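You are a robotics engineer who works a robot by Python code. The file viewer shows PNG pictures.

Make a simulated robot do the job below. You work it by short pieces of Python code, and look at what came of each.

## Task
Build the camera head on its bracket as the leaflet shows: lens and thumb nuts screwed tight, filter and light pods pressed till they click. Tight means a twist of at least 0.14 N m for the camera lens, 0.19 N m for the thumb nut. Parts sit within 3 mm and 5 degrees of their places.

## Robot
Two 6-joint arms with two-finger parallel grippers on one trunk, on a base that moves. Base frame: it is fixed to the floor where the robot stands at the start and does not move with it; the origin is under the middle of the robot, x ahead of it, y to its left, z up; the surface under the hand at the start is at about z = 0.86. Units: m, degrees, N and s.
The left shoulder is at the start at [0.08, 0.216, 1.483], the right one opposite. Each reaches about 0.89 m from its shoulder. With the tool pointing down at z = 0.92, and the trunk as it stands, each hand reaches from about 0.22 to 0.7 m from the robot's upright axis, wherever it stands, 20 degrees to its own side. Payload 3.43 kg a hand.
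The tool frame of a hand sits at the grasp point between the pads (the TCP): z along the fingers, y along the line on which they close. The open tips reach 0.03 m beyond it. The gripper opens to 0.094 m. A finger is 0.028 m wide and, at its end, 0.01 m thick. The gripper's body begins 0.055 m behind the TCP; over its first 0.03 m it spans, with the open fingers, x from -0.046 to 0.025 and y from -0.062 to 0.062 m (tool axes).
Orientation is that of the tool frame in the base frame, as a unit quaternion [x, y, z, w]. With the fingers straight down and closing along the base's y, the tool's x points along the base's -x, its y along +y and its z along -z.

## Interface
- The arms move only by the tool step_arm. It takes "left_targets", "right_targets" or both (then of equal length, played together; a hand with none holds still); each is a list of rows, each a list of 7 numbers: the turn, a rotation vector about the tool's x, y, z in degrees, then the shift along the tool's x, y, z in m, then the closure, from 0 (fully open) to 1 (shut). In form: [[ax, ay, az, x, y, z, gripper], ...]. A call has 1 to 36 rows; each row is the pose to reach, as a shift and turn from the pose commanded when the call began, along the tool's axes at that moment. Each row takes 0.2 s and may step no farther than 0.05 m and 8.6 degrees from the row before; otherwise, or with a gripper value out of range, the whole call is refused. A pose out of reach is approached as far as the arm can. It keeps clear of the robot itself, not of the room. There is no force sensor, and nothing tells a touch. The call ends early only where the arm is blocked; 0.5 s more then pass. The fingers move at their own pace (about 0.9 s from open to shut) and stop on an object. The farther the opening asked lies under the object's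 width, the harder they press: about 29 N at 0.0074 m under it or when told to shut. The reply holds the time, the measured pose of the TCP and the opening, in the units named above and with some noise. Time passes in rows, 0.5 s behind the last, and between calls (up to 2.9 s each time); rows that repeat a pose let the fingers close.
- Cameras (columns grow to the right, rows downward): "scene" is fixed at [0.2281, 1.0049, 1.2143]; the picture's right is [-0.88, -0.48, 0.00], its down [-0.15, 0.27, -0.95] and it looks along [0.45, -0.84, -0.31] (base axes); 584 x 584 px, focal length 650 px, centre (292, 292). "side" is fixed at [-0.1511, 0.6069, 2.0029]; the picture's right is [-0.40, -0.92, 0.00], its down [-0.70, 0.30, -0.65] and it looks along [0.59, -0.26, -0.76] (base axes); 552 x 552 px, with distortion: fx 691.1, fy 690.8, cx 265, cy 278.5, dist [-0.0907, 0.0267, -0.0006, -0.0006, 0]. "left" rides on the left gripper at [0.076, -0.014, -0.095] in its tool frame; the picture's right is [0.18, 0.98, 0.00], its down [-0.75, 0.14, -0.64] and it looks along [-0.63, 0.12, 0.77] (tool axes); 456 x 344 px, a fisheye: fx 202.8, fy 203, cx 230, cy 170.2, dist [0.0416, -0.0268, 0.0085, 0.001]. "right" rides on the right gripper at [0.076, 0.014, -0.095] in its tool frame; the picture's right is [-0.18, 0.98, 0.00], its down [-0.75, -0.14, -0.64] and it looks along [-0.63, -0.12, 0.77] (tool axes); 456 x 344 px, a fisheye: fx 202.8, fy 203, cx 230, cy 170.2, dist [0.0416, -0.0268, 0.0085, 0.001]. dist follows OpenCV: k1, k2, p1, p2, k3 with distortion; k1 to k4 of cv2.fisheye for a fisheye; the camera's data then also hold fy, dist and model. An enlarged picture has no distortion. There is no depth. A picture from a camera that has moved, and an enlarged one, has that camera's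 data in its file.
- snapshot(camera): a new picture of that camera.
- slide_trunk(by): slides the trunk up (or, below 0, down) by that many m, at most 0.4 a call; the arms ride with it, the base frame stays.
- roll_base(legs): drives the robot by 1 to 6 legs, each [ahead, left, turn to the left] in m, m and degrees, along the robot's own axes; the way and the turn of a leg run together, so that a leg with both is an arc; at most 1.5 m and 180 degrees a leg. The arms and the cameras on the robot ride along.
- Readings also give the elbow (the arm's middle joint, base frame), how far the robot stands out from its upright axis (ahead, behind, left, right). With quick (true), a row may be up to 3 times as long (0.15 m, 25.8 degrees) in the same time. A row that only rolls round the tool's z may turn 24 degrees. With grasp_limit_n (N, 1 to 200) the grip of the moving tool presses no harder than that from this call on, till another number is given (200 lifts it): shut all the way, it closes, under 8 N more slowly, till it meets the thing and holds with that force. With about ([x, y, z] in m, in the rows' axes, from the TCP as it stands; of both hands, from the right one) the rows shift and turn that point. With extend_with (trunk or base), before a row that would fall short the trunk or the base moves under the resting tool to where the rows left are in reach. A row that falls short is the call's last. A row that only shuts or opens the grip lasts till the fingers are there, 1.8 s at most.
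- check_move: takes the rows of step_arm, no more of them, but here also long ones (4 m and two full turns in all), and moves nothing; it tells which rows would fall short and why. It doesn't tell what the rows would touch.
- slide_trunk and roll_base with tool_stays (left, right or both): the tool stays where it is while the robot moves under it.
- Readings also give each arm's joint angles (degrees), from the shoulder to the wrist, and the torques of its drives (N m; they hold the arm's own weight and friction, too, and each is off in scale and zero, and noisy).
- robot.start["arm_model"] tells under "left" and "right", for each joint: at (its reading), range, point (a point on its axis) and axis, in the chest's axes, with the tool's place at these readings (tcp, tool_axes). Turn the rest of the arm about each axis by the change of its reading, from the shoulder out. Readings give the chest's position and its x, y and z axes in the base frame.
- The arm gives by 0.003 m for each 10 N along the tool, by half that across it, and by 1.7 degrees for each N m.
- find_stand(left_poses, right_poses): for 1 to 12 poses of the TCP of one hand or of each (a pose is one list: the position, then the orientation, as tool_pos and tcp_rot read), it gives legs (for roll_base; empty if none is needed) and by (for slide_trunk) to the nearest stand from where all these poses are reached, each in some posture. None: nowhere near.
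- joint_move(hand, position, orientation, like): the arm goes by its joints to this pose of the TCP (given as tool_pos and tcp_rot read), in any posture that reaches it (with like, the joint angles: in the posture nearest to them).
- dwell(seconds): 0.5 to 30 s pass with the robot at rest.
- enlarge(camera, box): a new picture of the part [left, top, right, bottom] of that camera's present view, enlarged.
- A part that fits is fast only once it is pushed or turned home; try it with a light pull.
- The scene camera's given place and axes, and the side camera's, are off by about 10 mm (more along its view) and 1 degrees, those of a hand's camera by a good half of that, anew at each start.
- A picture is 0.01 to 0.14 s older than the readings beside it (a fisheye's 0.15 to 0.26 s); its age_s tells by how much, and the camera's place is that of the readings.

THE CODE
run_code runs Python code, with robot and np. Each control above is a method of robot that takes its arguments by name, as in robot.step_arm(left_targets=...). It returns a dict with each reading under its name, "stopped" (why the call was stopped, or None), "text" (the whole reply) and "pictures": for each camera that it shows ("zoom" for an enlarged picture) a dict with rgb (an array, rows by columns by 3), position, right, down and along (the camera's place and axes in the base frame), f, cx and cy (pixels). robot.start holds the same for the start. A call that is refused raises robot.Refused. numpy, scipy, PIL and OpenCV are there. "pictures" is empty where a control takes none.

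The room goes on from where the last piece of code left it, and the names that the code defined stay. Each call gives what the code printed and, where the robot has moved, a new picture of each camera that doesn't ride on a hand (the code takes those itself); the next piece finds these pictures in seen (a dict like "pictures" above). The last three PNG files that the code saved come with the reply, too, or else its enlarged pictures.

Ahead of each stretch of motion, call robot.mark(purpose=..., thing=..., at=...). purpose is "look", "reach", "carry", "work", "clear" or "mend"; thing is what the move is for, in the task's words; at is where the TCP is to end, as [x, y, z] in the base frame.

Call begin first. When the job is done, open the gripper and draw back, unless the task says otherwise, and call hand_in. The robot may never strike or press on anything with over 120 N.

Request:
begin()

```text
The code runs in /workdir/runs/start0.
time_s: 0.0
left_tool_pos: [0.3875, 0.4112, 1.0002]
left_tcp_rot: [-0.001, 1.0, 0.0, 0.0]
left_opening: 0.0941
left_joint angles: [32.4, 2.9, 0.0, 108.7, 0.0, -111.6, -32.4]
left_joint torques: [-0.55, 8.86, -0.55, 10.08, -0.08, 0.07, -0.06]
left_elbow: [0.1289, 0.2438, 1.1227]
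right_tool_pos: [0.526, 0.0453, 1.0802]
right_tcp_rot: [0.0, 1.0, 0.0, 0.0]
right_opening: 0.0939
right_joint angles: [-30.3, 29.9, 0.0, 84.9, 0.0, -114.8, 30.3]
right_joint torques: [-1.06, 18.09, 0.07, 7.0, 0.04, -0.14, 0.15]
right_elbow: [0.265, -0.109, 1.1854]
trunk travel left (down, up): [-0.814, 0.026]
robot x, y, heading: [-0.0035, -0.0029, 0.1]
stands out: [0.579, 0.332, 0.473, 0.311]
chest position: [-0.0001, 0.0006, 1.4839]
chest axes: [[1.0, 0.0, -0.0002], [0.0, 1.0, -0.0001], [0.0002, 0.0001, 1.0]]
at 0 s; pictures: scene, side
```

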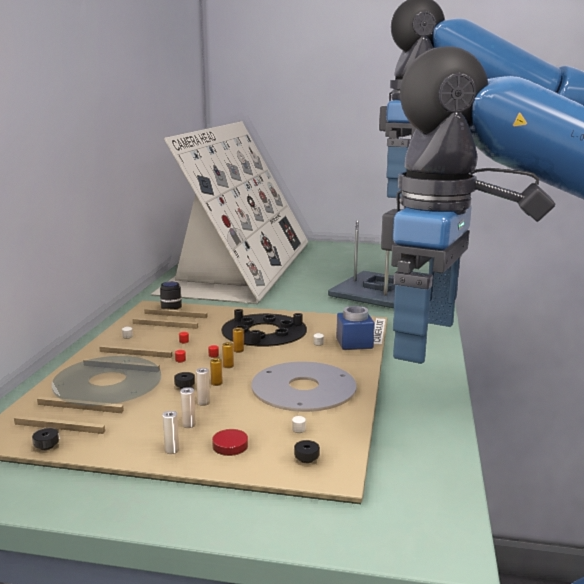

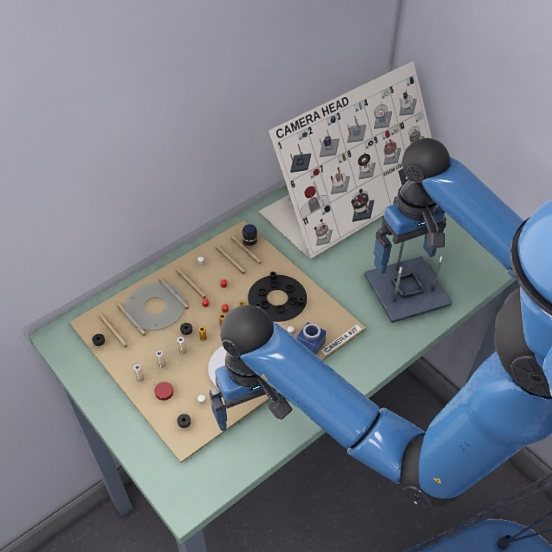

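```python
from PIL import Image
import numpy as np
def save(p,name):
    Image.fromarray(np.asarray(p['rgb']).astype(np.uint8)).save(name)
print(robot.start.keys())
print(robot.start['arm_model'])
r=robot.enlarge(camera='side',box=[265,55,445,265]); print(r['text']); 
z=r['pictures']['zoom']; print(z.keys(), z['rgb'].shape); save(z,'a.png')
r=robot.snapshot(camera='right'); save(r['pictures']['right'],'b.png')
r=robot.snapshot(camera='left'); save(r['pictures']['left'],'c.png')
print({k:v for k,v in r['pictures']['left'].items() if k!='rgb'})
```

```text
dict_keys(['stopped', 'text', 'time_s', 'left_tool_pos', 'left_tcp_rot', 'left_opening', 'left_joint angles', 'left_joint torques', 'left_elbow', 'right_tool_pos', 'right_tcp_rot', 'right_opening', 'right_joint angles', 'right_joint torques', 'right_elbow', 'trunk travel left (down, up)', 'robot x, y, heading', 'stands out', 'chest position', 'chest axes', 'pictures', 'arm_model'])
{'left': {'at': [32.42, 2.92, 0.0, 108.68, 0.03, -111.56, -32.36], 'range': [[-107.0, 107.0], [-66.0, 124.0], [0.0, 0.0], [2.0, 147.0], [-164.0, 164.0], [-115.0, 115.0], [-172.0, 172.0]], 'point': [[0.0797, 0.2155, 0.1021], [0.0797, 0.2155, 0.0002], [0.0844, 0.2185, -0.1083], [0.1265, 0.2452, -0.3598], [0.2178, 0.3032, -0.3568], [0.3873, 0.4108, -0.2773], [0.3873, 0.4108, -0.3473]], 'axis': [[-0.0002, -0.0001, 1.0], [0.5362, -0.8441, 0.0], [0.0, 0.0, 0.0], [0.5362, -0.8441, 0.0], [-0.7848, -0.4985, -0.3683], [0.536, -0.8442, 0.0006], [-0.001, 0.0, 1.0]], 'slides': [False, False, False, False, False, False, False], 'tcp': [0.3875, 0.4108, -0.4823], 'tool_axes': [[-1.0, -0.0009, -0.001], [-0.0009, 1.0, 0.0], [0.001, 0.0, -1.0]]}, 'right': {'at': [-30.28, 29.87, 0.0, 84.92, 0.0, -114.79, 30.28], 'range': [[-107.0, 107.0], [-66.0, 124.0], [0.0, 0.0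], [2.0, 147.0], [-164.0, 164.0], [-115.0, 115.0], [-172.0, 172.0]], 'point': [[0.0797, -0.2158, 0.1021], [0.0797, -0.2158, 0.0002], [0.1265, -0.1885, -0.0941], [0.2633, -0.1086, -0.2956], [0.3564, -0.0542, -0.2866], [0.5257, 0.0446, -0.196], [0.5257, 0.0446, -0.266]], 'axis': [[0.0002, 0.0001, -1.0], [0.5042, -0.8636, 0.0], [0.0, 0.0, 0.0], [0.5042, -0.8636, 0.0], [0.7839, 0.4577, 0.4194], [0.5042, -0.8636, 0.0001], [0.0002, 0.0, -1.0]], 'slides': [False, False, False, False, False, False, False], 'tcp': [0.5257, 0.0446, -0.401], 'tool_axes': [[-1.0, 0.0, -0.0002], [0.0, 1.0, 0.0], [0.0002, 0.0, -1.0]]}}
2.59 times; it has an f, cx and cy of its own
dict_keys(['position', 'right', 'down', 'along', 'f', 'cx', 'cy', 'age_s', 'rgb']) (552, 552, 3)
{'position': array([0.3112, 0.3978, 1.095 ]), 'right': array([-1.843e-01,  9.828e-01, -9.000e-04]), 'down': array([0.753 , 0.1418, 0.6426]), 'along': array([ 0.6317,  0.1178, -0.7661]), 'f': 202.8, 'cx': 230.0, 'cy': 170.2, 'fy': 203.0, 'dist': array([ 0.0416, -0.0268,  0.0085,  0.001 ]), 'model': 'fisheye', 'age_s': 0.222}
at 0 s; pictures: a.png, b.png, c.png
```

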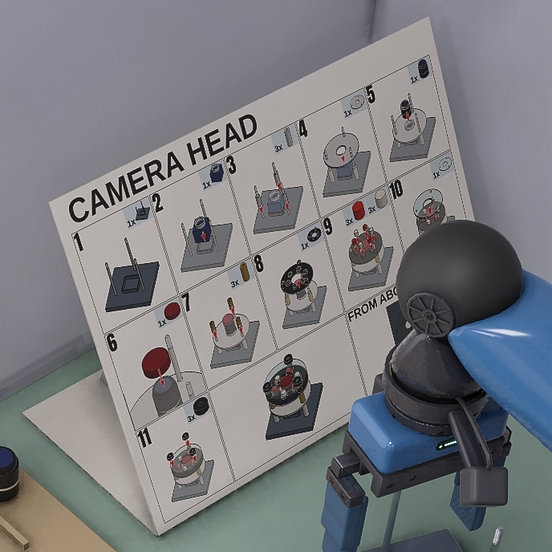

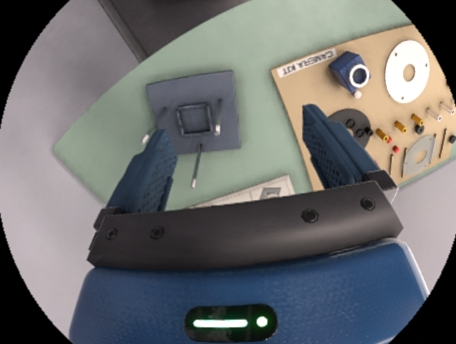

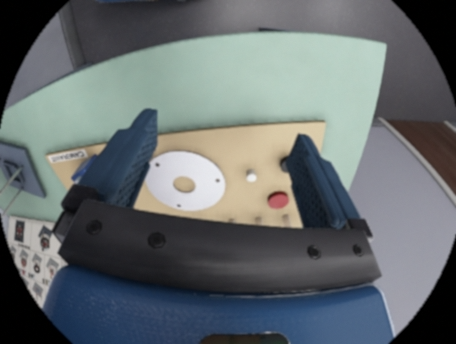

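```python
def zoom(cam,box,name=None):
    r=robot.enlarge(camera=cam,box=list(box)); z=r['pictures']['zoom']
    if name: save(z,name)
    return z
z=zoom('side',[280,110,372,202],'a.png')
z=zoom('side',[345,70,437,162],'b.png')
z=zoom('side',[295,165,387,257],'c.png')
```

```text
at 0 s; pictures: a.png, b.png, c.png
```

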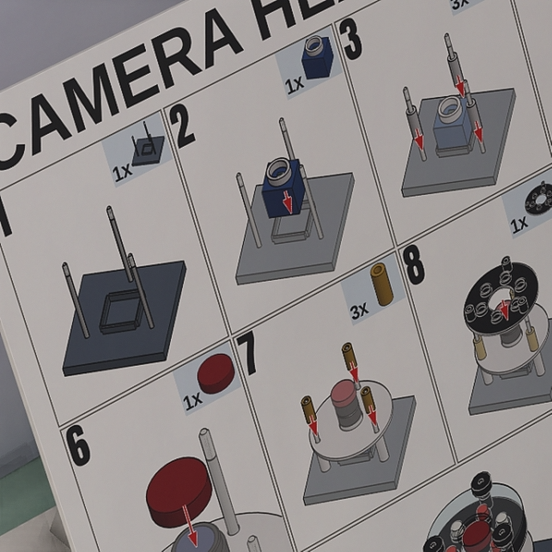

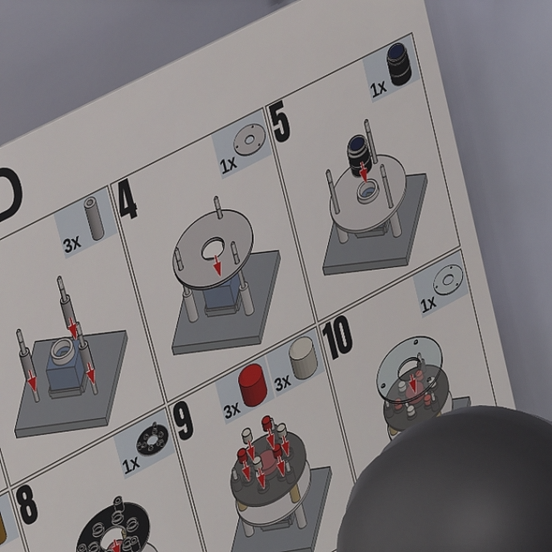

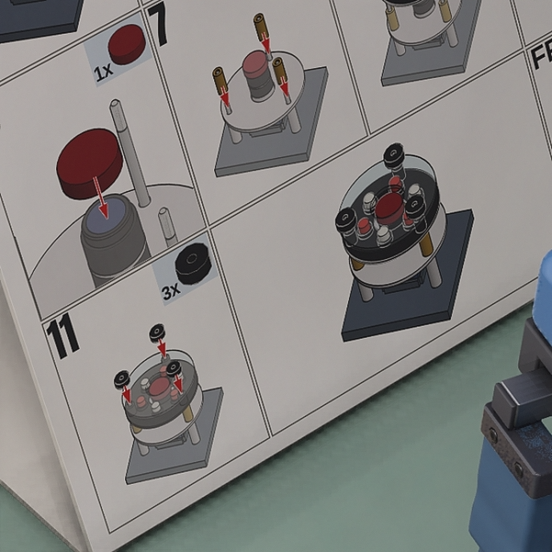

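```python
z=zoom('scene',[160,115,320,305],'a.png')
z=zoom('scene',[225,195,325,295],'b.png')
z=zoom('side',[345,125,437,217],'c.png')
```

```text
at 0 s; pictures: a.png, b.png, c.png
```

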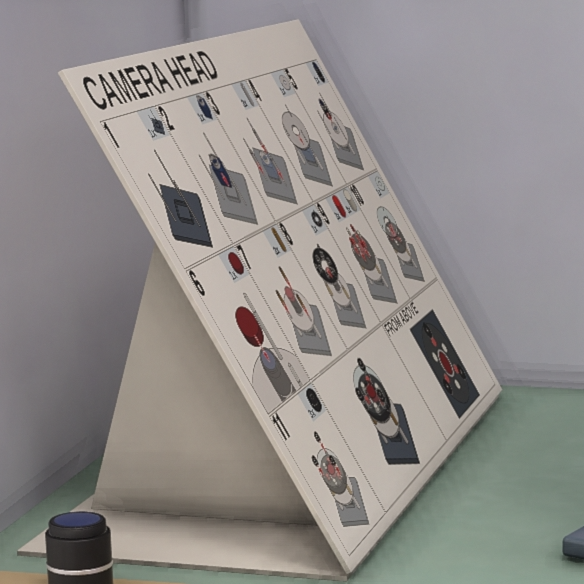

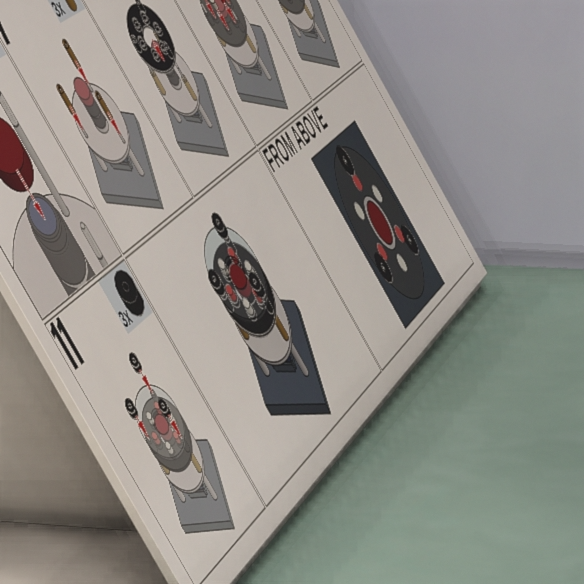

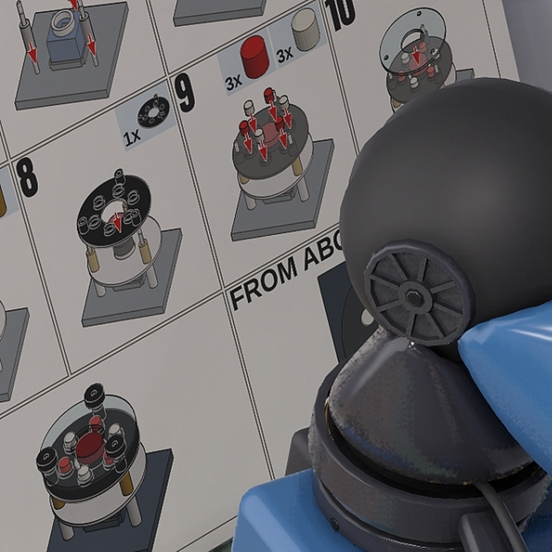

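```python
z=zoom('scene',[0,270,200,470],'a.png')
z=zoom('scene',[190,275,400,485],'b.png')
z=zoom('scene',[310,205,420,315],'c.png')
```

```text
at 0 s; pictures: a.png, b.png, c.png
```

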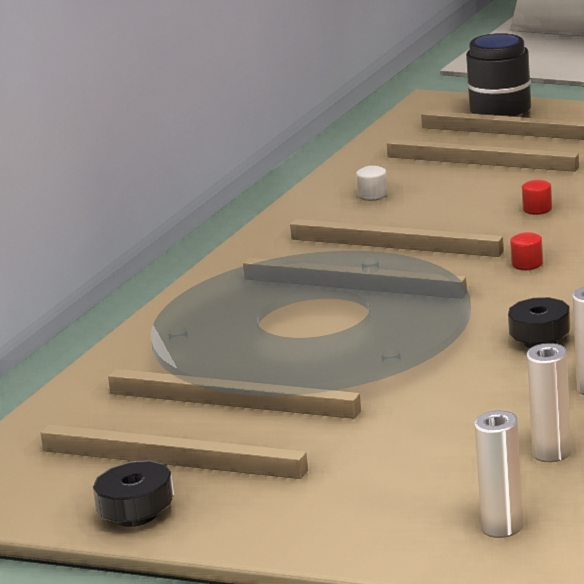

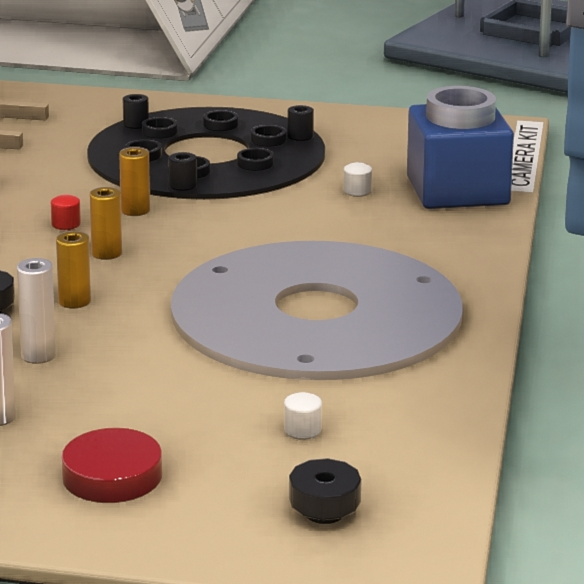

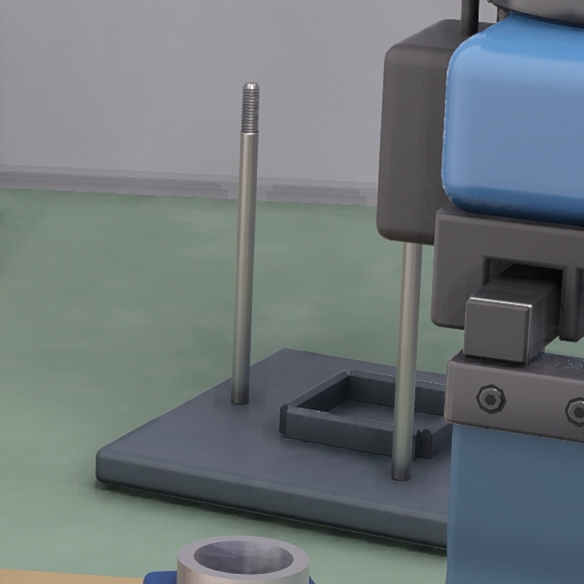

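```python
z=zoom('side',[70,270,260,460],'a.png')
z=zoom('side',[185,210,365,390],'b.png')
z=zoom('side',[358,232,458,332],'c.png')
```

```text
at 0 s; pictures: a.png, b.png, c.png
```

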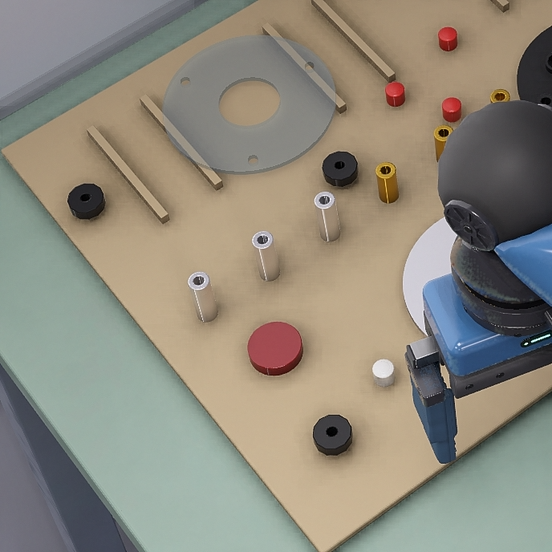

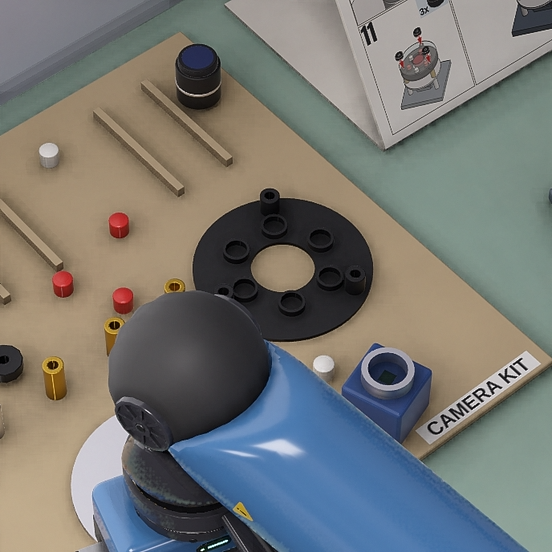

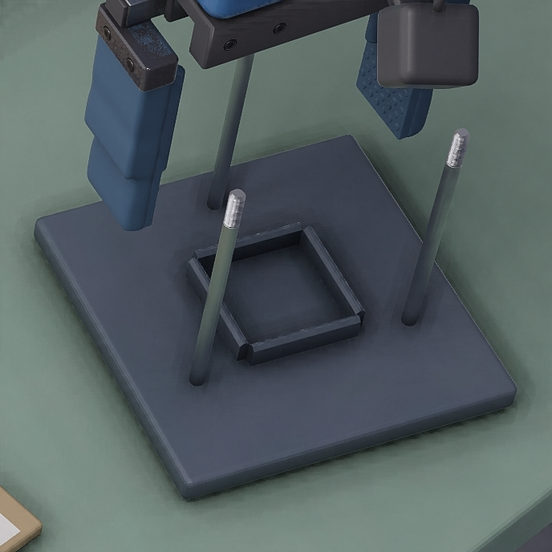

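```python
def info(p): return {k:v for k,v in p.items() if k!='rgb'}
print(info(z)); print(info(robot.start['pictures']['side'])); print(info(robot.start['pictures']['scene']))
z=zoom('right',[130,60,260,190],'a.png'); print(info(z), z['rgb'].shape)
z=zoom('right',[300,30,456,186],'b.png'); print(info(z))
z=zoom('left',[140,110,320,250],'c.png'); print(info(z), z['rgb'].shape)
```

```text
{'position': array([-0.1511,  0.6069,  2.0029]), 'right': array([-0.3966, -0.918 ,  0.    ]), 'down': array([-0.6995,  0.3022, -0.6476]), 'along': array([ 0.5945, -0.2568, -0.762 ]), 'f': 3763.2, 'cx': -507.6, 'cy': 256.5, 'age_s': 0.022}
{'position': array([-0.1511,  0.6069,  2.0029]), 'right': array([-0.3966, -0.918 ,  0.    ]), 'down': array([-0.6995,  0.3022, -0.6476]), 'along': array([ 0.5945, -0.2568, -0.762 ]), 'f': 691.1, 'cx': 265.0, 'cy': 278.5, 'fy': 690.8, 'dist': array([-0.0907,  0.0267, -0.0006, -0.0006,  0.    ]), 'model': 'radial', 'age_s': 0.022}
{'position': array([0.2281, 1.0049, 1.2143]), 'right': array([-0.8791, -0.4767,  0.    ]), 'down': array([-0.1462,  0.2696, -0.9518]), 'along': array([ 0.4537, -0.8367, -0.3067]), 'f': 650.3, 'cx': 292.0, 'cy': 292.0, 'age_s': 0.033}
{'position': array([0.4503, 0.0586, 1.1767]), 'right': array([ 1.830e-01,  9.831e-01, -1.000e-04]), 'down': array([ 0.7537, -0.1403,  0.6421]), 'along': array([ 0.6312, -0.1176, -0.7666]), 'f': 602.0, 'cx': 356.9, 'cy': 392.4, 'age_s': 0.185} (456, 456, 3)
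{'position': array([0.4503, 0.0586, 1.1767]), 'right': array([ 1.830e-01,  9.831e-01, -1.000e-04]), 'down': array([ 0.7537, -0.1403,  0.6421]), 'along': array([ 0.6312, -0.1176, -0.7666]), 'f': 200.2, 'cx': 26.4, 'cy': 429.3, 'age_s': 0.185}
{'position': array([0.3112, 0.3978, 1.095 ]), 'right': array([-1.843e-01,  9.828e-01, -9.000e-04]), 'down': array([0.753 , 0.1418, 0.6426]), 'along': array([ 0.6317,  0.1178, -0.7661]), 'f': 458.9, 'cx': 227.8, 'cy': 201.3, 'age_s': 0.222} (456, 456, 3)
at 0 s; pictures: a.png, b.png, c.png
```

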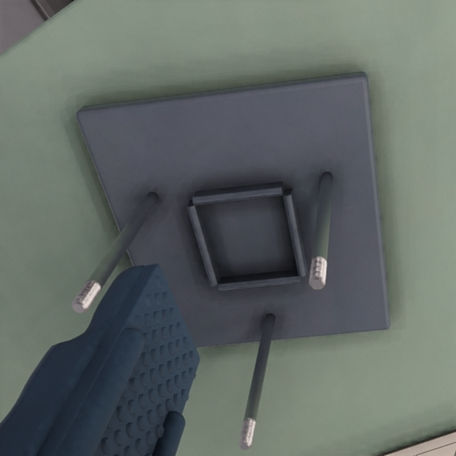

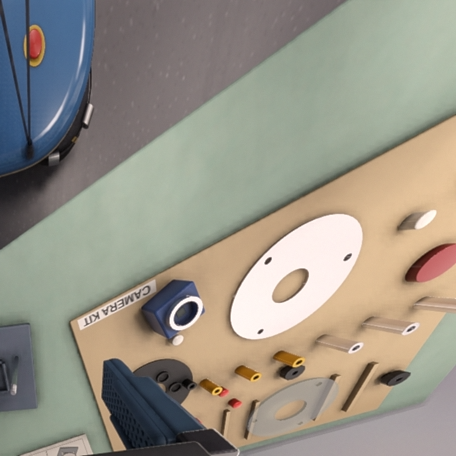

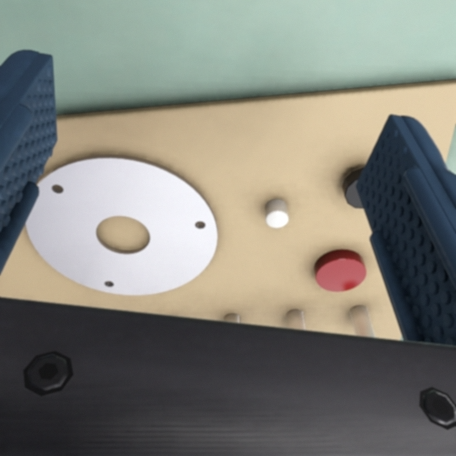

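```python
r=robot.snapshot(camera='left'); print(r.keys()); print(r['text'])
for i in range(4):
    r=robot.snapshot(camera='right'); p=r['pictures']['right']; print(p['position'],p['right'],p['along'],r.get('right_tool_pos'))
print([m for m in dir(robot) if not m.startswith('_')])
import cv2, scipy; print(cv2.__version__, scipy.__version__)
r=robot.check_move(left_targets=[[0,0,0,0,0,-0.02,0]]); print(r)
```

```text
dict_keys(['stopped', 'text', 'taken', 'pictures'])
taken
[0.4503 0.0586 1.1767] [ 1.830e-01  9.831e-01 -1.000e-04] [ 0.6312 -0.1176 -0.7666] None
[0.4503 0.0586 1.1767] [ 1.830e-01  9.831e-01 -1.000e-04] [ 0.6312 -0.1176 -0.7666] None
[0.4503 0.0586 1.1767] [ 1.830e-01  9.831e-01 -1.000e-04] [ 0.6312 -0.1176 -0.7666] None
[0.4503 0.0586 1.1767] [ 1.830e-01  9.831e-01 -1.000e-04] [ 0.6312 -0.1176 -0.7666] None
['Refused', 'start']
4.12.0 1.16.1
{'stopped': None, 'text': 'every row is in reach', 'every row is in reach': '', 'pictures': {}}
at 0 s; pictures: scene, side
```

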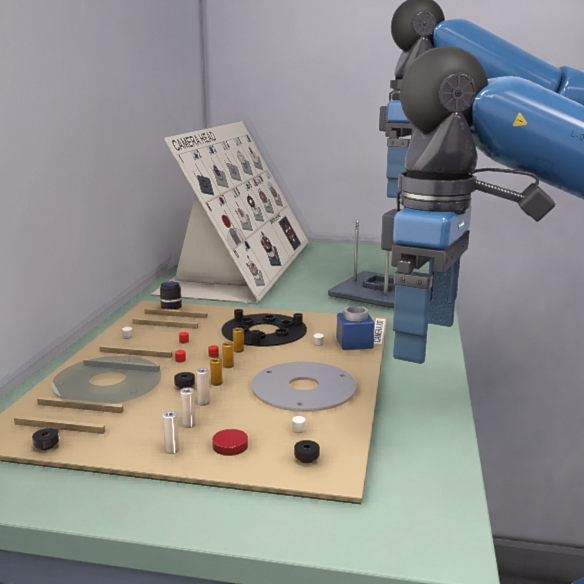

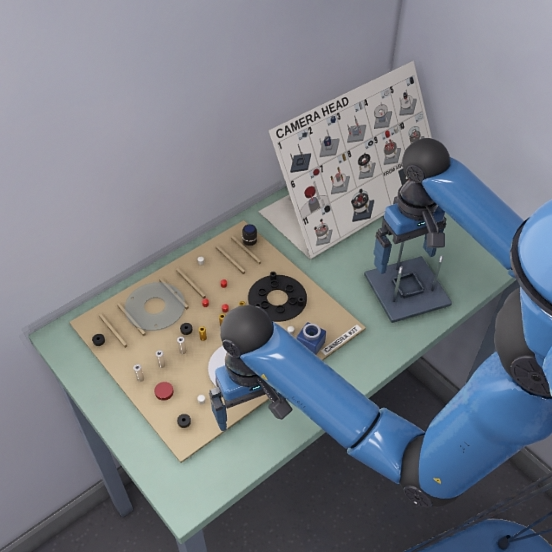

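```python
lib = r'''
import numpy as np, cv2
from PIL import Image, ImageDraw
from scipy.spatial.transform import Rotation as Rot
from scipy.optimize import least_squares
from scipy import ndimage as ndi
CORR={c:np.zeros(6) for c in ['scene','side','left','right']}   # rotvec (rad), shift (m), camera axes
RAW={}
def campose(v,corr=None):
    R=np.array([v['right'],v['down'],v['along']],float).T
    U,_,Vt=np.linalg.svd(R); R=U@Vt
    c=CORR[v['cam']] if corr is None else corr
    return R@Rot.from_rotvec(c[:3]).as_matrix(), np.array(v['position'],float)+R@c[3:6]
def proj(v,X,corr=None):
    R,t=campose(v,corr); X=np.asarray(X,float); P=(X-t)@R
    m=v.get('model')
    if m=='fisheye':
        rr=np.hypot(P[...,0],P[...,1])+1e-12; th=np.arctan2(rr,P[...,2]); k=v['dist']
        td=th*(1+k[0]*th**2+k[1]*th**4+k[2]*th**6+k[3]*th**8)
        return np.stack([v['f']*td*P[...,0]/rr+v['cx'],v['fy']*td*P[...,1]/rr+v['cy']],-1)
    x=P[...,0]/P[...,2]; y=P[...,1]/P[...,2]
    if m=='radial':
        k=v['dist']; r2=x*x+y*y; s=1+k[0]*r2+k[1]*r2*r2+k[4]*r2**3
        x,y=x*s+2*k[2]*x*y+k[3]*(r2+2*x*x), y*s+k[2]*(r2+2*y*y)+2*k[3]*x*y
    return np.stack([v['f']*x+v['cx'],v.get('fy',v['f'])*y+v['cy']],-1)
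def ray(v,uv,corr=None):
    R,t=campose(v,corr); uv=np.asarray(uv,float)
    x=(uv[...,0]-v['cx'])/v['f']; y=(uv[...,1]-v['cy'])/v.get('fy',v['f'])
    assert v.get('model') is None
    d=np.stack([x,y,np.ones_like(x)],-1)@R.T
    return t,d/np.linalg.norm(d,axis=-1,keepdims=True)
def onz(v,uv,z):
    t,d=ray(v,uv); return t+d*((z-t[2])/d[...,2])[...,None]
def tri(obs):
    A=np.zeros((3,3)); b=np.zeros(3)
    for v,uv in obs:
        t,d=ray(v,uv); M=np.eye(3)-np.outer(d,d); A+=M; b+=M@t
    return np.linalg.solve(A,b)
def save(p,name):
    Image.fromarray(np.asarray(p['rgb'] if isinstance(p,dict) else p).astype(np.uint8)).save(name)
def snap(cam):
    p=dict(robot.snapshot(camera=cam)['pictures'][cam]); p['cam']=cam; RAW[cam]=p; return p
def zoom(cam,box,name=None):
    z=dict(robot.enlarge(camera=cam,box=[int(round(b)) for b in box])['pictures']['zoom']); z['cam']=cam; z['box']=list(box)
    if name: save(z,name)
    return z
def zoom_at(cam,X,size,name=None,fresh=True):
    v=snap(cam) if (fresh and cam in('left','right')) or cam not in RAW else RAW[cam]
    R,t=campose(v); X=np.asarray(X,float); c=proj(v,X)
    h=max(size*v['f']/np.linalg.norm(X-t)/2,10); H,W=v['rgb'].shape[:2]; h=min(h,min(H,W)/2)
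    c=np.array([np.clip(c[0],h,W-h),np.clip(c[1],h,H-h)])
    return zoom(cam,[c[0]-h,c[1]-h,c[0]+h,c[1]+h],name)
def circ(c,r,n=72,a0=0,a1=360):
    a=np.radians(np.linspace(a0,a1,n,endpoint=(a1-a0)<360)); return np.asarray(c,float)+r*np.stack([np.cos(a),np.sin(a),0*a],-1)
def overlay(v,curves=(),pts=(),scale=1,gamma=1.0):
    im=(255*(np.asarray(v['rgb'])/255.)**gamma).astype(np.uint8)
    if scale!=1: im=cv2.resize(im,None,fx=scale,fy=scale,interpolation=cv2.INTER_CUBIC)
    im=np.ascontiguousarray(im)
    for c in curves:
        u=(proj(v,c)+0.5-PIX0)*scale-0.5
        for q in u:
            if np.all(np.abs(q)<5000): cv2.circle(im,(int(round(q[0])),int(round(q[1]))),0 if scale==1 else 1,(0,255,0),-1)
    for p in pts:
        q=(proj(v,p)+0.5-PIX0)*scale-0.5
        if np.all(np.abs(q)<5000): cv2.drawMarker(im,(int(round(q[0])),int(round(q[1]))),(255,0,255),cv2.MARKER_CROSS,9,1)
    return im
PIX0=0.0
def hcat(ims):
    ims=[np.asarray(i['rgb'] if isinstance(i,dict) else i) for i in ims]; H=max(i.shape[0] for i in ims)
    return np.hstack([np.pad(i,((0,H-i.shape[0]),(0,4),(0,0))) for i in ims])
'''
open('lib1.py','w').write(lib); exec(lib)
V={}
V['S1']=zoom('scene',[0,270,200,470]);V['S2']=zoom('scene',[190,275,400,485]);V['S3']=zoom('scene',[310,205,420,315])
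V['D1']=zoom('side',[70,270,260,460]);V['D2']=zoom('side',[185,210,365,390]);V['D3']=zoom('side',[358,232,458,332])
V['R1']=zoom('right',[130,60,260,190]);V['R2']=zoom('right',[300,30,456,186]);V['L1']=zoom('left',[140,110,320,250])
OB={'S1':dict(lens=(498,44),w1=(371,172),rA=(537,186),rB=(526,239),nM=(538,310),s2=(546,352),s1=(496,419),nL=(132,479),c1=(178,333),c2=(370,264),c3=(391,355)),
'S2':dict(b3=(134,152),b2=(104,192),b1=(72,236),s3=(35,265),rC=(65,201),w2=(357,168),w3=(302,401),nN=(325,477),filt=(112,455),h1=(219,269),h2=(423,279),h3=(305,358),hc=(316,301),cam=(461,100),v1=(135,98),v2=(301,109),v3=(183,158)),
'S3':dict(rFt=(251,83),rFb=(240,402),rLb=(401,478),kFL=(97,452),kFR=(284,349)),
'D1':dict(nL=(85,198),nM=(339,165),nN=(332,431),s1=(198,281),s2=(262,239),s3=(324,200),b1=(386,169),b2=(443,132),b3=(500,95),rA=(447,34),rB=(394,90),rC=(451,104),filt=(275,345),w3=(383,369),c1=(185,81),c2=(309,65),c3=(253,159)),
'D2':dict(lens=(198,56),w1=(49,150),w2=(323,362),cam=(387,371),v1=(269,195),v2=(355,274),v3=(224,292)),
'D3':dict(rLt=(237,192),rLb=(198,381),rRt=(461,131),rRb=(410,321),rFb=(215,205),kFL=(36,221),kFR=(351,135),kNR=(516,391),kNL=(187,487)),
'R1':dict(rRb=(153,198),rRt=(79,306),rLb=(326,177),rLt=(317,283),rFb=(269,318),rFt=(247,443),kNR=(78,111),kNL=(365,75),kFL=(388,328)),
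'R2':dict(h2=(268,260),h3=(347,257),h1=(260,331),hc=(290,285),cam=(186,312),w2=(177,340),s3=(355,348),s2=(411,328),b1=(301,362),b2=(256,376),b3=(218,391),w3=(426,219)),
'L1':dict(h2=(57,189),h3=(200,225),h1=(108,284),hc=(123,234),w3=(277,218),filt=(340,274))}
names=sorted({n for o in OB.values() for n in o})
P0={n:tri([(V[k],o[n]) for k,o in OB.items() if n in o]) for n in names}
cams=['scene','side','left','right']
def res(x):
    C={c:x[6*i:6*i+6] for i,c in enumerate(cams)}; P=dict(zip(names,x[24:].reshape(-1,3))); out=[]
    for k,o in OB.items():
        ns=list(o); out.append(((proj(V[k],np.array([P[n] for n in ns]),C[V[k]['cam']])-np.array([o[n] for n in ns]))/1.2).ravel())
    for c in cams:
        s=1 if c in('scene','side') else 0.55
        out.append(C[c][:3]/np.radians(0.6*s)); out.append(C[c][3:]/(0.006*s))
    # level: like parts at like heights
    for g in [['s1','s2','s3'],['b1','b2','b3'],['rA','rB','rC','w1','w2','w3'],['nL','nM','nN'],['h1','h2','h3','hc'],['v1','v2','v3'],['rFt','rLt','rRt'],['rFb','rLb','rRb'],['kFL','kFR','kNL','kNR']]:
        zz=np.array([P[n][2] for n in g]); out.append((zz-zz.mean())/0.0003)
    for a in 'FLR': out.append((P['r'+a+'t'][:2]-P['r'+a+'b'][:2])/0.0005)
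    return np.concatenate(out)
x0=np.concatenate([np.zeros(24)]+[P0[n] for n in names])
s=least_squares(res,x0,loss='soft_l1',x_scale='jac')
for i,c in enumerate(cams): CORR[c]=s.x[6*i:6*i+6]; print(c,np.degrees(CORR[c][:3]).round(2),(CORR[c][3:]*1000).round(1))
PT=dict(zip(names,s.x[24:].reshape(-1,3)))
for n in names: print(n,PT[n].round(4),{k:(proj(V[k],PT[n])-o[n]).round(1).tolist() for k,o in OB.items() if n in o})
```

```text
scene [-0.45  1.13  0.29] [ 4.9 -5.4  2. ]
side [-0.08 -0.49 -0.04] [ 1.7  9.8 -0.2]
left [0.01 0.23 0.04] [ 4.3 -0.2  4. ]
right [0.56 0.01 0.23] [-1.5  3.  -0.8]
b1 [0.6273 0.4159 0.9019] {'S2': [0.2, 0.1], 'D1': [-0.7, 0.3], 'R2': [-1.7, -0.1]}
b2 [0.6416 0.3685 0.9017] {'S2': [0.2, -0.3], 'D1': [-0.2, 0.2], 'R2': [0.3, 1.1]}
b3 [0.6557 0.3205 0.9018] {'S2': [-0.1, -0.7], 'D1': [-0.4, 0.9], 'R2': [-0.9, -0.1]}
c1 [0.7727 0.5188 0.8824] {'S1': [0.1, 0.1], 'D1': [-0.1, -0.1]}
c2 [0.7511 0.4317 0.8818] {'S1': [-0.4, -0.2], 'D1': [0.5, 0.7]}
c3 [0.6863 0.4943 0.882 ] {'S1': [-0.1, -0.1], 'D1': [0.1, 0.2]}
cam [0.5266 0.2278 0.9195] {'S2': [0.4, -0.1], 'D2': [-0.4, 0.0], 'R2': [-0.2, 0.4]}
filt [0.5384 0.5255 0.8793] {'S2': [-0.1, -0.1], 'D1': [0.1, 0.3], 'L1': [-0.1, 0.0]}
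h1 [0.5838 0.3664 0.8753] {'S2': [0.2, -0.1], 'R2': [-0.3, 0.4], 'L1': [0.4, -0.0]}
h2 [0.5001 0.3343 0.8753] {'S2': [-0.0, -0.1], 'R2': [-0.2, 0.3], 'L1': [0.3, -0.5]}
h3 [0.5135 0.4227 0.8753] {'S2': [-0.5, -0.0], 'R2': [0.2, -0.4], 'L1': [-0.4, -0.6]}
hc [0.5318 0.3749 0.8752] {'S2': [0.5, -0.1], 'R2': [0.0, 0.3], 'L1': [0.3, 0.7]}
kFL [0.6514 0.0393 0.8751] {'S3': [0.2, 0.5], 'D3': [0.3, -1.0], 'R1': [0.6, -0.4]}
kFR [ 0.6413 -0.0979  0.8751] {'S3': [-0.1, 0.0], 'D3': [0.1, 0.1]}
kNL [0.5139 0.05   0.875 ] {'D3': [0.5, -0.6], 'R1': [0.8, -0.3]}
kNR [ 0.5039 -0.0863  0.8751] {'D3': [-0.1, 0.5], 'R1': [-0.2, 0.4]}
lens [0.8361 0.229  0.911 ] {'S1': [-0.8, -0.5], 'D2': [0.9, 1.2]}
nL [0.6985 0.6105 0.8852] {'S1': [0.3, 0.4], 'D1': [-0.3, -0.9]}
nM [0.6555 0.4412 0.8852] {'S1': [-0.0, 0.1], 'D1': [0.1, -0.0]}
nN [0.4609 0.512  0.8852] {'S2': [-0.2, -0.5], 'D1': [0.0, 0.8]}
rA [0.7378 0.3299 0.8838] {'S1': [-0.1, -0.2], 'D1': [0.1, 0.2]}
rB [0.7044 0.3833 0.8838] {'S1': [0.2, 0.4], 'D1': [-0.1, -0.4]}
rC [0.6757 0.3504 0.8838] {'S2': [-0.1, -0.4], 'D1': [0.0, 0.4]}
rFb [ 0.6296 -0.0282  0.8766] {'S3': [0.3, -0.0], 'D3': [-0.6, -0.2], 'R1': [0.9, -1.6]}
rFt [ 0.6294 -0.0277  0.9845] {'S3': [-0.1, 0.7], 'R1': [-2.2, 1.6]}
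rLb [0.5553 0.0223 0.8765] {'S3': [0.0, -0.2], 'D3': [-0.9, -0.6], 'R1': [0.2, -0.5]}
rLt [0.5556 0.0227 0.9845] {'D3': [0.2, 0.3], 'R1': [-0.6, -0.0]}
rRb [ 0.5488 -0.0671  0.8765] {'D3': [-0.7, -0.7], 'R1': [0.1, -1.4]}
rRt [ 0.5488 -0.0669  0.9845] {'D3': [1.2, 0.6], 'R1': [0.2, 1.0]}
s1 [0.5845 0.5589 0.9115] {'S1': [0.0, 0.8], 'D1': [0.4, -0.7]}
s2 [0.599  0.5113 0.9114] {'S1': [-0.0, -0.1], 'D1': [0.1, 0.1], 'R2': [0.1, 0.3]}
s3 [0.6131 0.4633 0.9113] {'S2': [-0.3, -0.1], 'D1': [0.6, -0.5], 'R2': [0.8, -0.7]}
v1 [0.7135 0.227  0.889 ] {'S2': [-0.2, 0.1], 'D2': [0.2, 0.2]}
v2 [0.6267 0.2017 0.889 ] {'S2': [-0.1, 0.4], 'D2': [0.3, -0.0]}
v3 [0.6474 0.2887 0.8889] {'S2': [0.2, -0.6], 'D2': [-0.4, 0.1]}
w1 [0.8187 0.352  0.8838] {'S1': [0.4, 0.0], 'D2': [-0.6, -0.5]}
w2 [0.5716 0.2501 0.8838] {'S2': [-0.3, -0.3], 'D2': [0.4, 0.8], 'R2': [0.2, 0.4]}
w3 [0.4919 0.4675 0.8838] {'S2': [0.3, 0.4], 'D1': [-0.4, -0.4], 'R2': [-0.4, -0.6], 'L1': [-0.2, 0.4]}
at 0 s; pictures: 033_zoom.png, 034_zoom.png, 035_zoom.png
```

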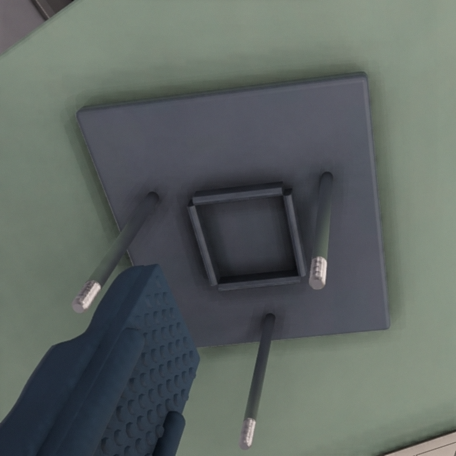

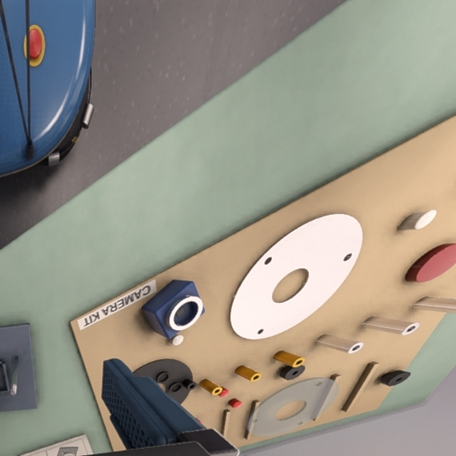

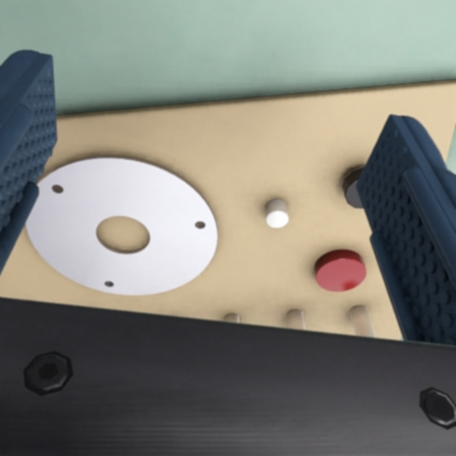

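```python
st=robot.start
def T_of(r,h): return Rot.from_quat(r[h+'_tcp_rot']).as_matrix(), np.array(r[h+'_tool_pos'],float)
def fingers(R,t,op):
    cs=[]
    for s in (1,-1):
        for y in (op/2,op/2+0.01):
            cs.append(np.array([[x,s*y,0.03] for x in np.linspace(-0.014,0.014,15)])@R.T+t)
            for x in(-0.014,0.014): cs.append(np.array([[x,s*y,z] for z in np.linspace(0,0.03,15)])@R.T+t)
    return cs
RL,tL=T_of(st,'left'); RR,tR=T_of(st,'right')
V['fS']=zoom('scene',[375,265,475,365]); V['fD']=zoom('side',[195,345,287,437]); V['fDr']=zoom('side',[365,200,457,292])
V['fL1']=zoom('left',[100,100,200,200]); V['fL2']=zoom('left',[270,120,370,220])
V['fR1']=zoom('right',[110,115,210,215]); V['fR2']=zoom('right',[275,95,375,195])
save(hcat([overlay(V[k],fingers(RL,tL,0.094),gamma=0.7) for k in ['fS','fD']]+[overlay(V['fDr'],fingers(RR,tR,0.094),gamma=0.7)]),'a.png')
save(hcat([overlay(V[k],fingers(RL,tL,0.094),gamma=0.6) for k in ['fL1','fL2']]),'b.png')
save(hcat([overlay(V[k],fingers(RR,tR,0.094),gamma=0.6) for k in ['fR1','fR2']]),'c.png')
```

```text
at 0 s; pictures: a.png, b.png, c.png
```

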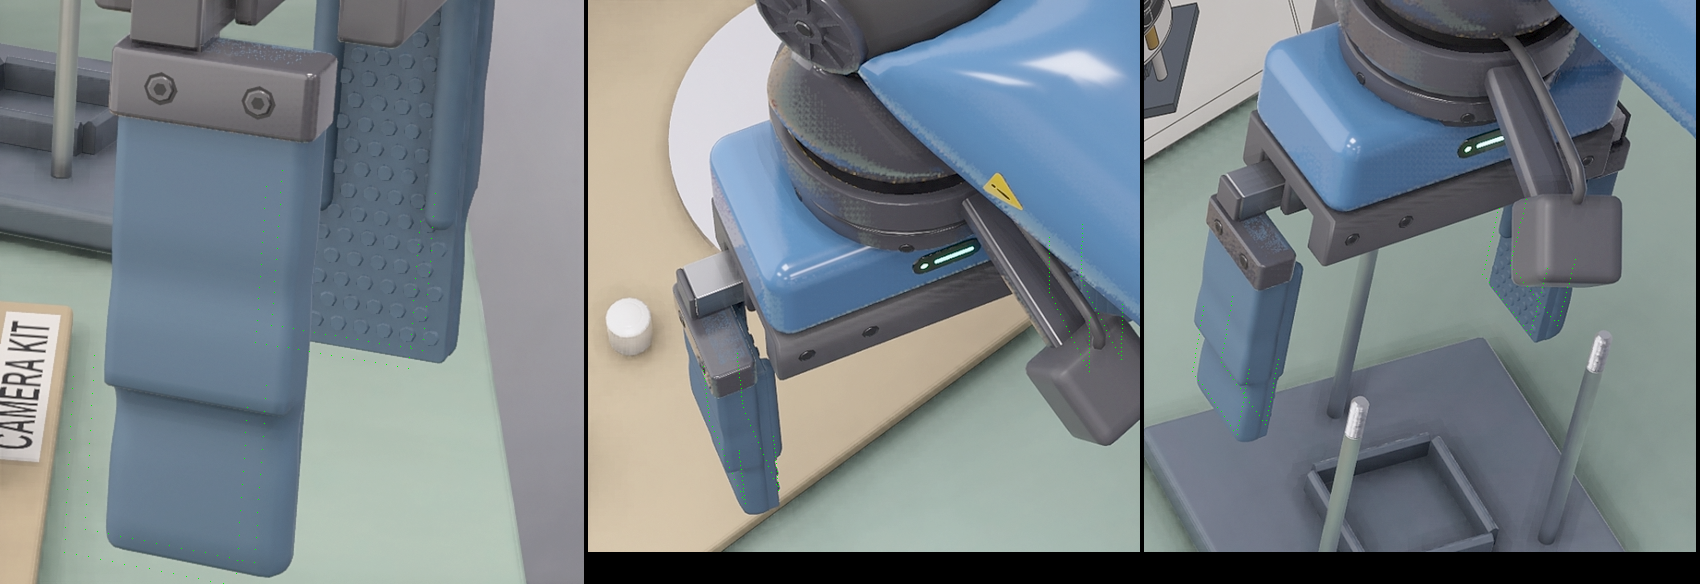

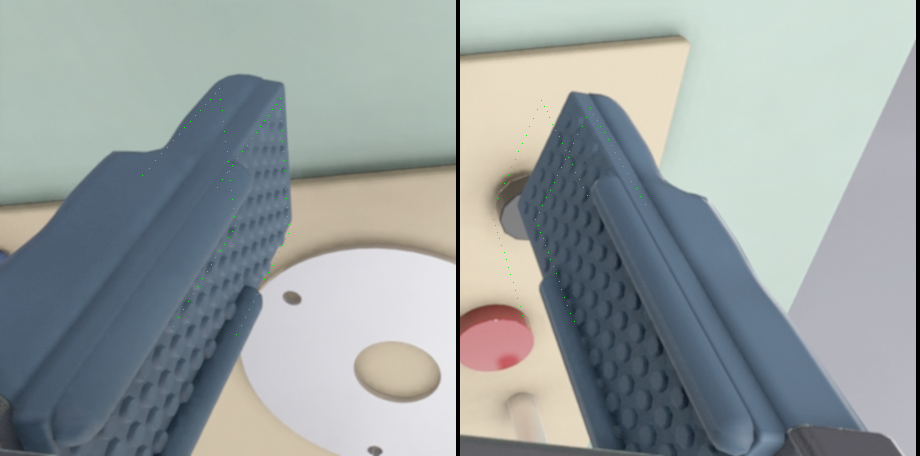

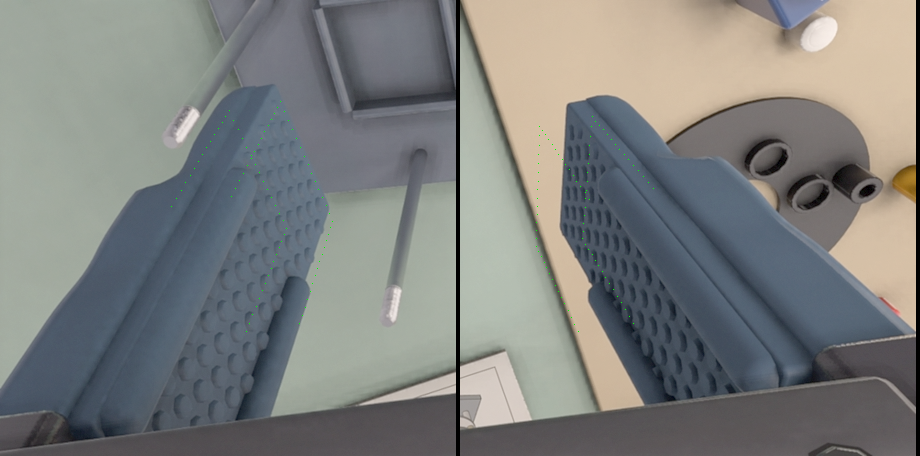

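```python
V['gL1']=zoom('left',[75,185,185,295]); V['gL2']=zoom('left',[285,195,385,295])
V['gR1']=zoom('right',[85,185,185,285]); V['gR2']=zoom('right',[285,165,395,275])
V['gL3']=zoom('left',[190,270,300,344]); V['gR3']=zoom('right',[180,270,290,344])
save(hcat([overlay(V[k],gamma=0.6) for k in ['gL1','gL2','gL3']]),'a.png')
save(hcat([overlay(V[k],gamma=0.6) for k in ['gR1','gR2','gR3']]),'b.png')
V['fS2']=zoom('scene',[375,90,475,190]); V['fS3']=zoom('scene',[385,200,485,300])
save(hcat([overlay(V[k],gamma=0.7) for k in ['fS2','fS3']]),'c.png')
```

```text
at 0 s; pictures: a.png, b.png, c.png
```

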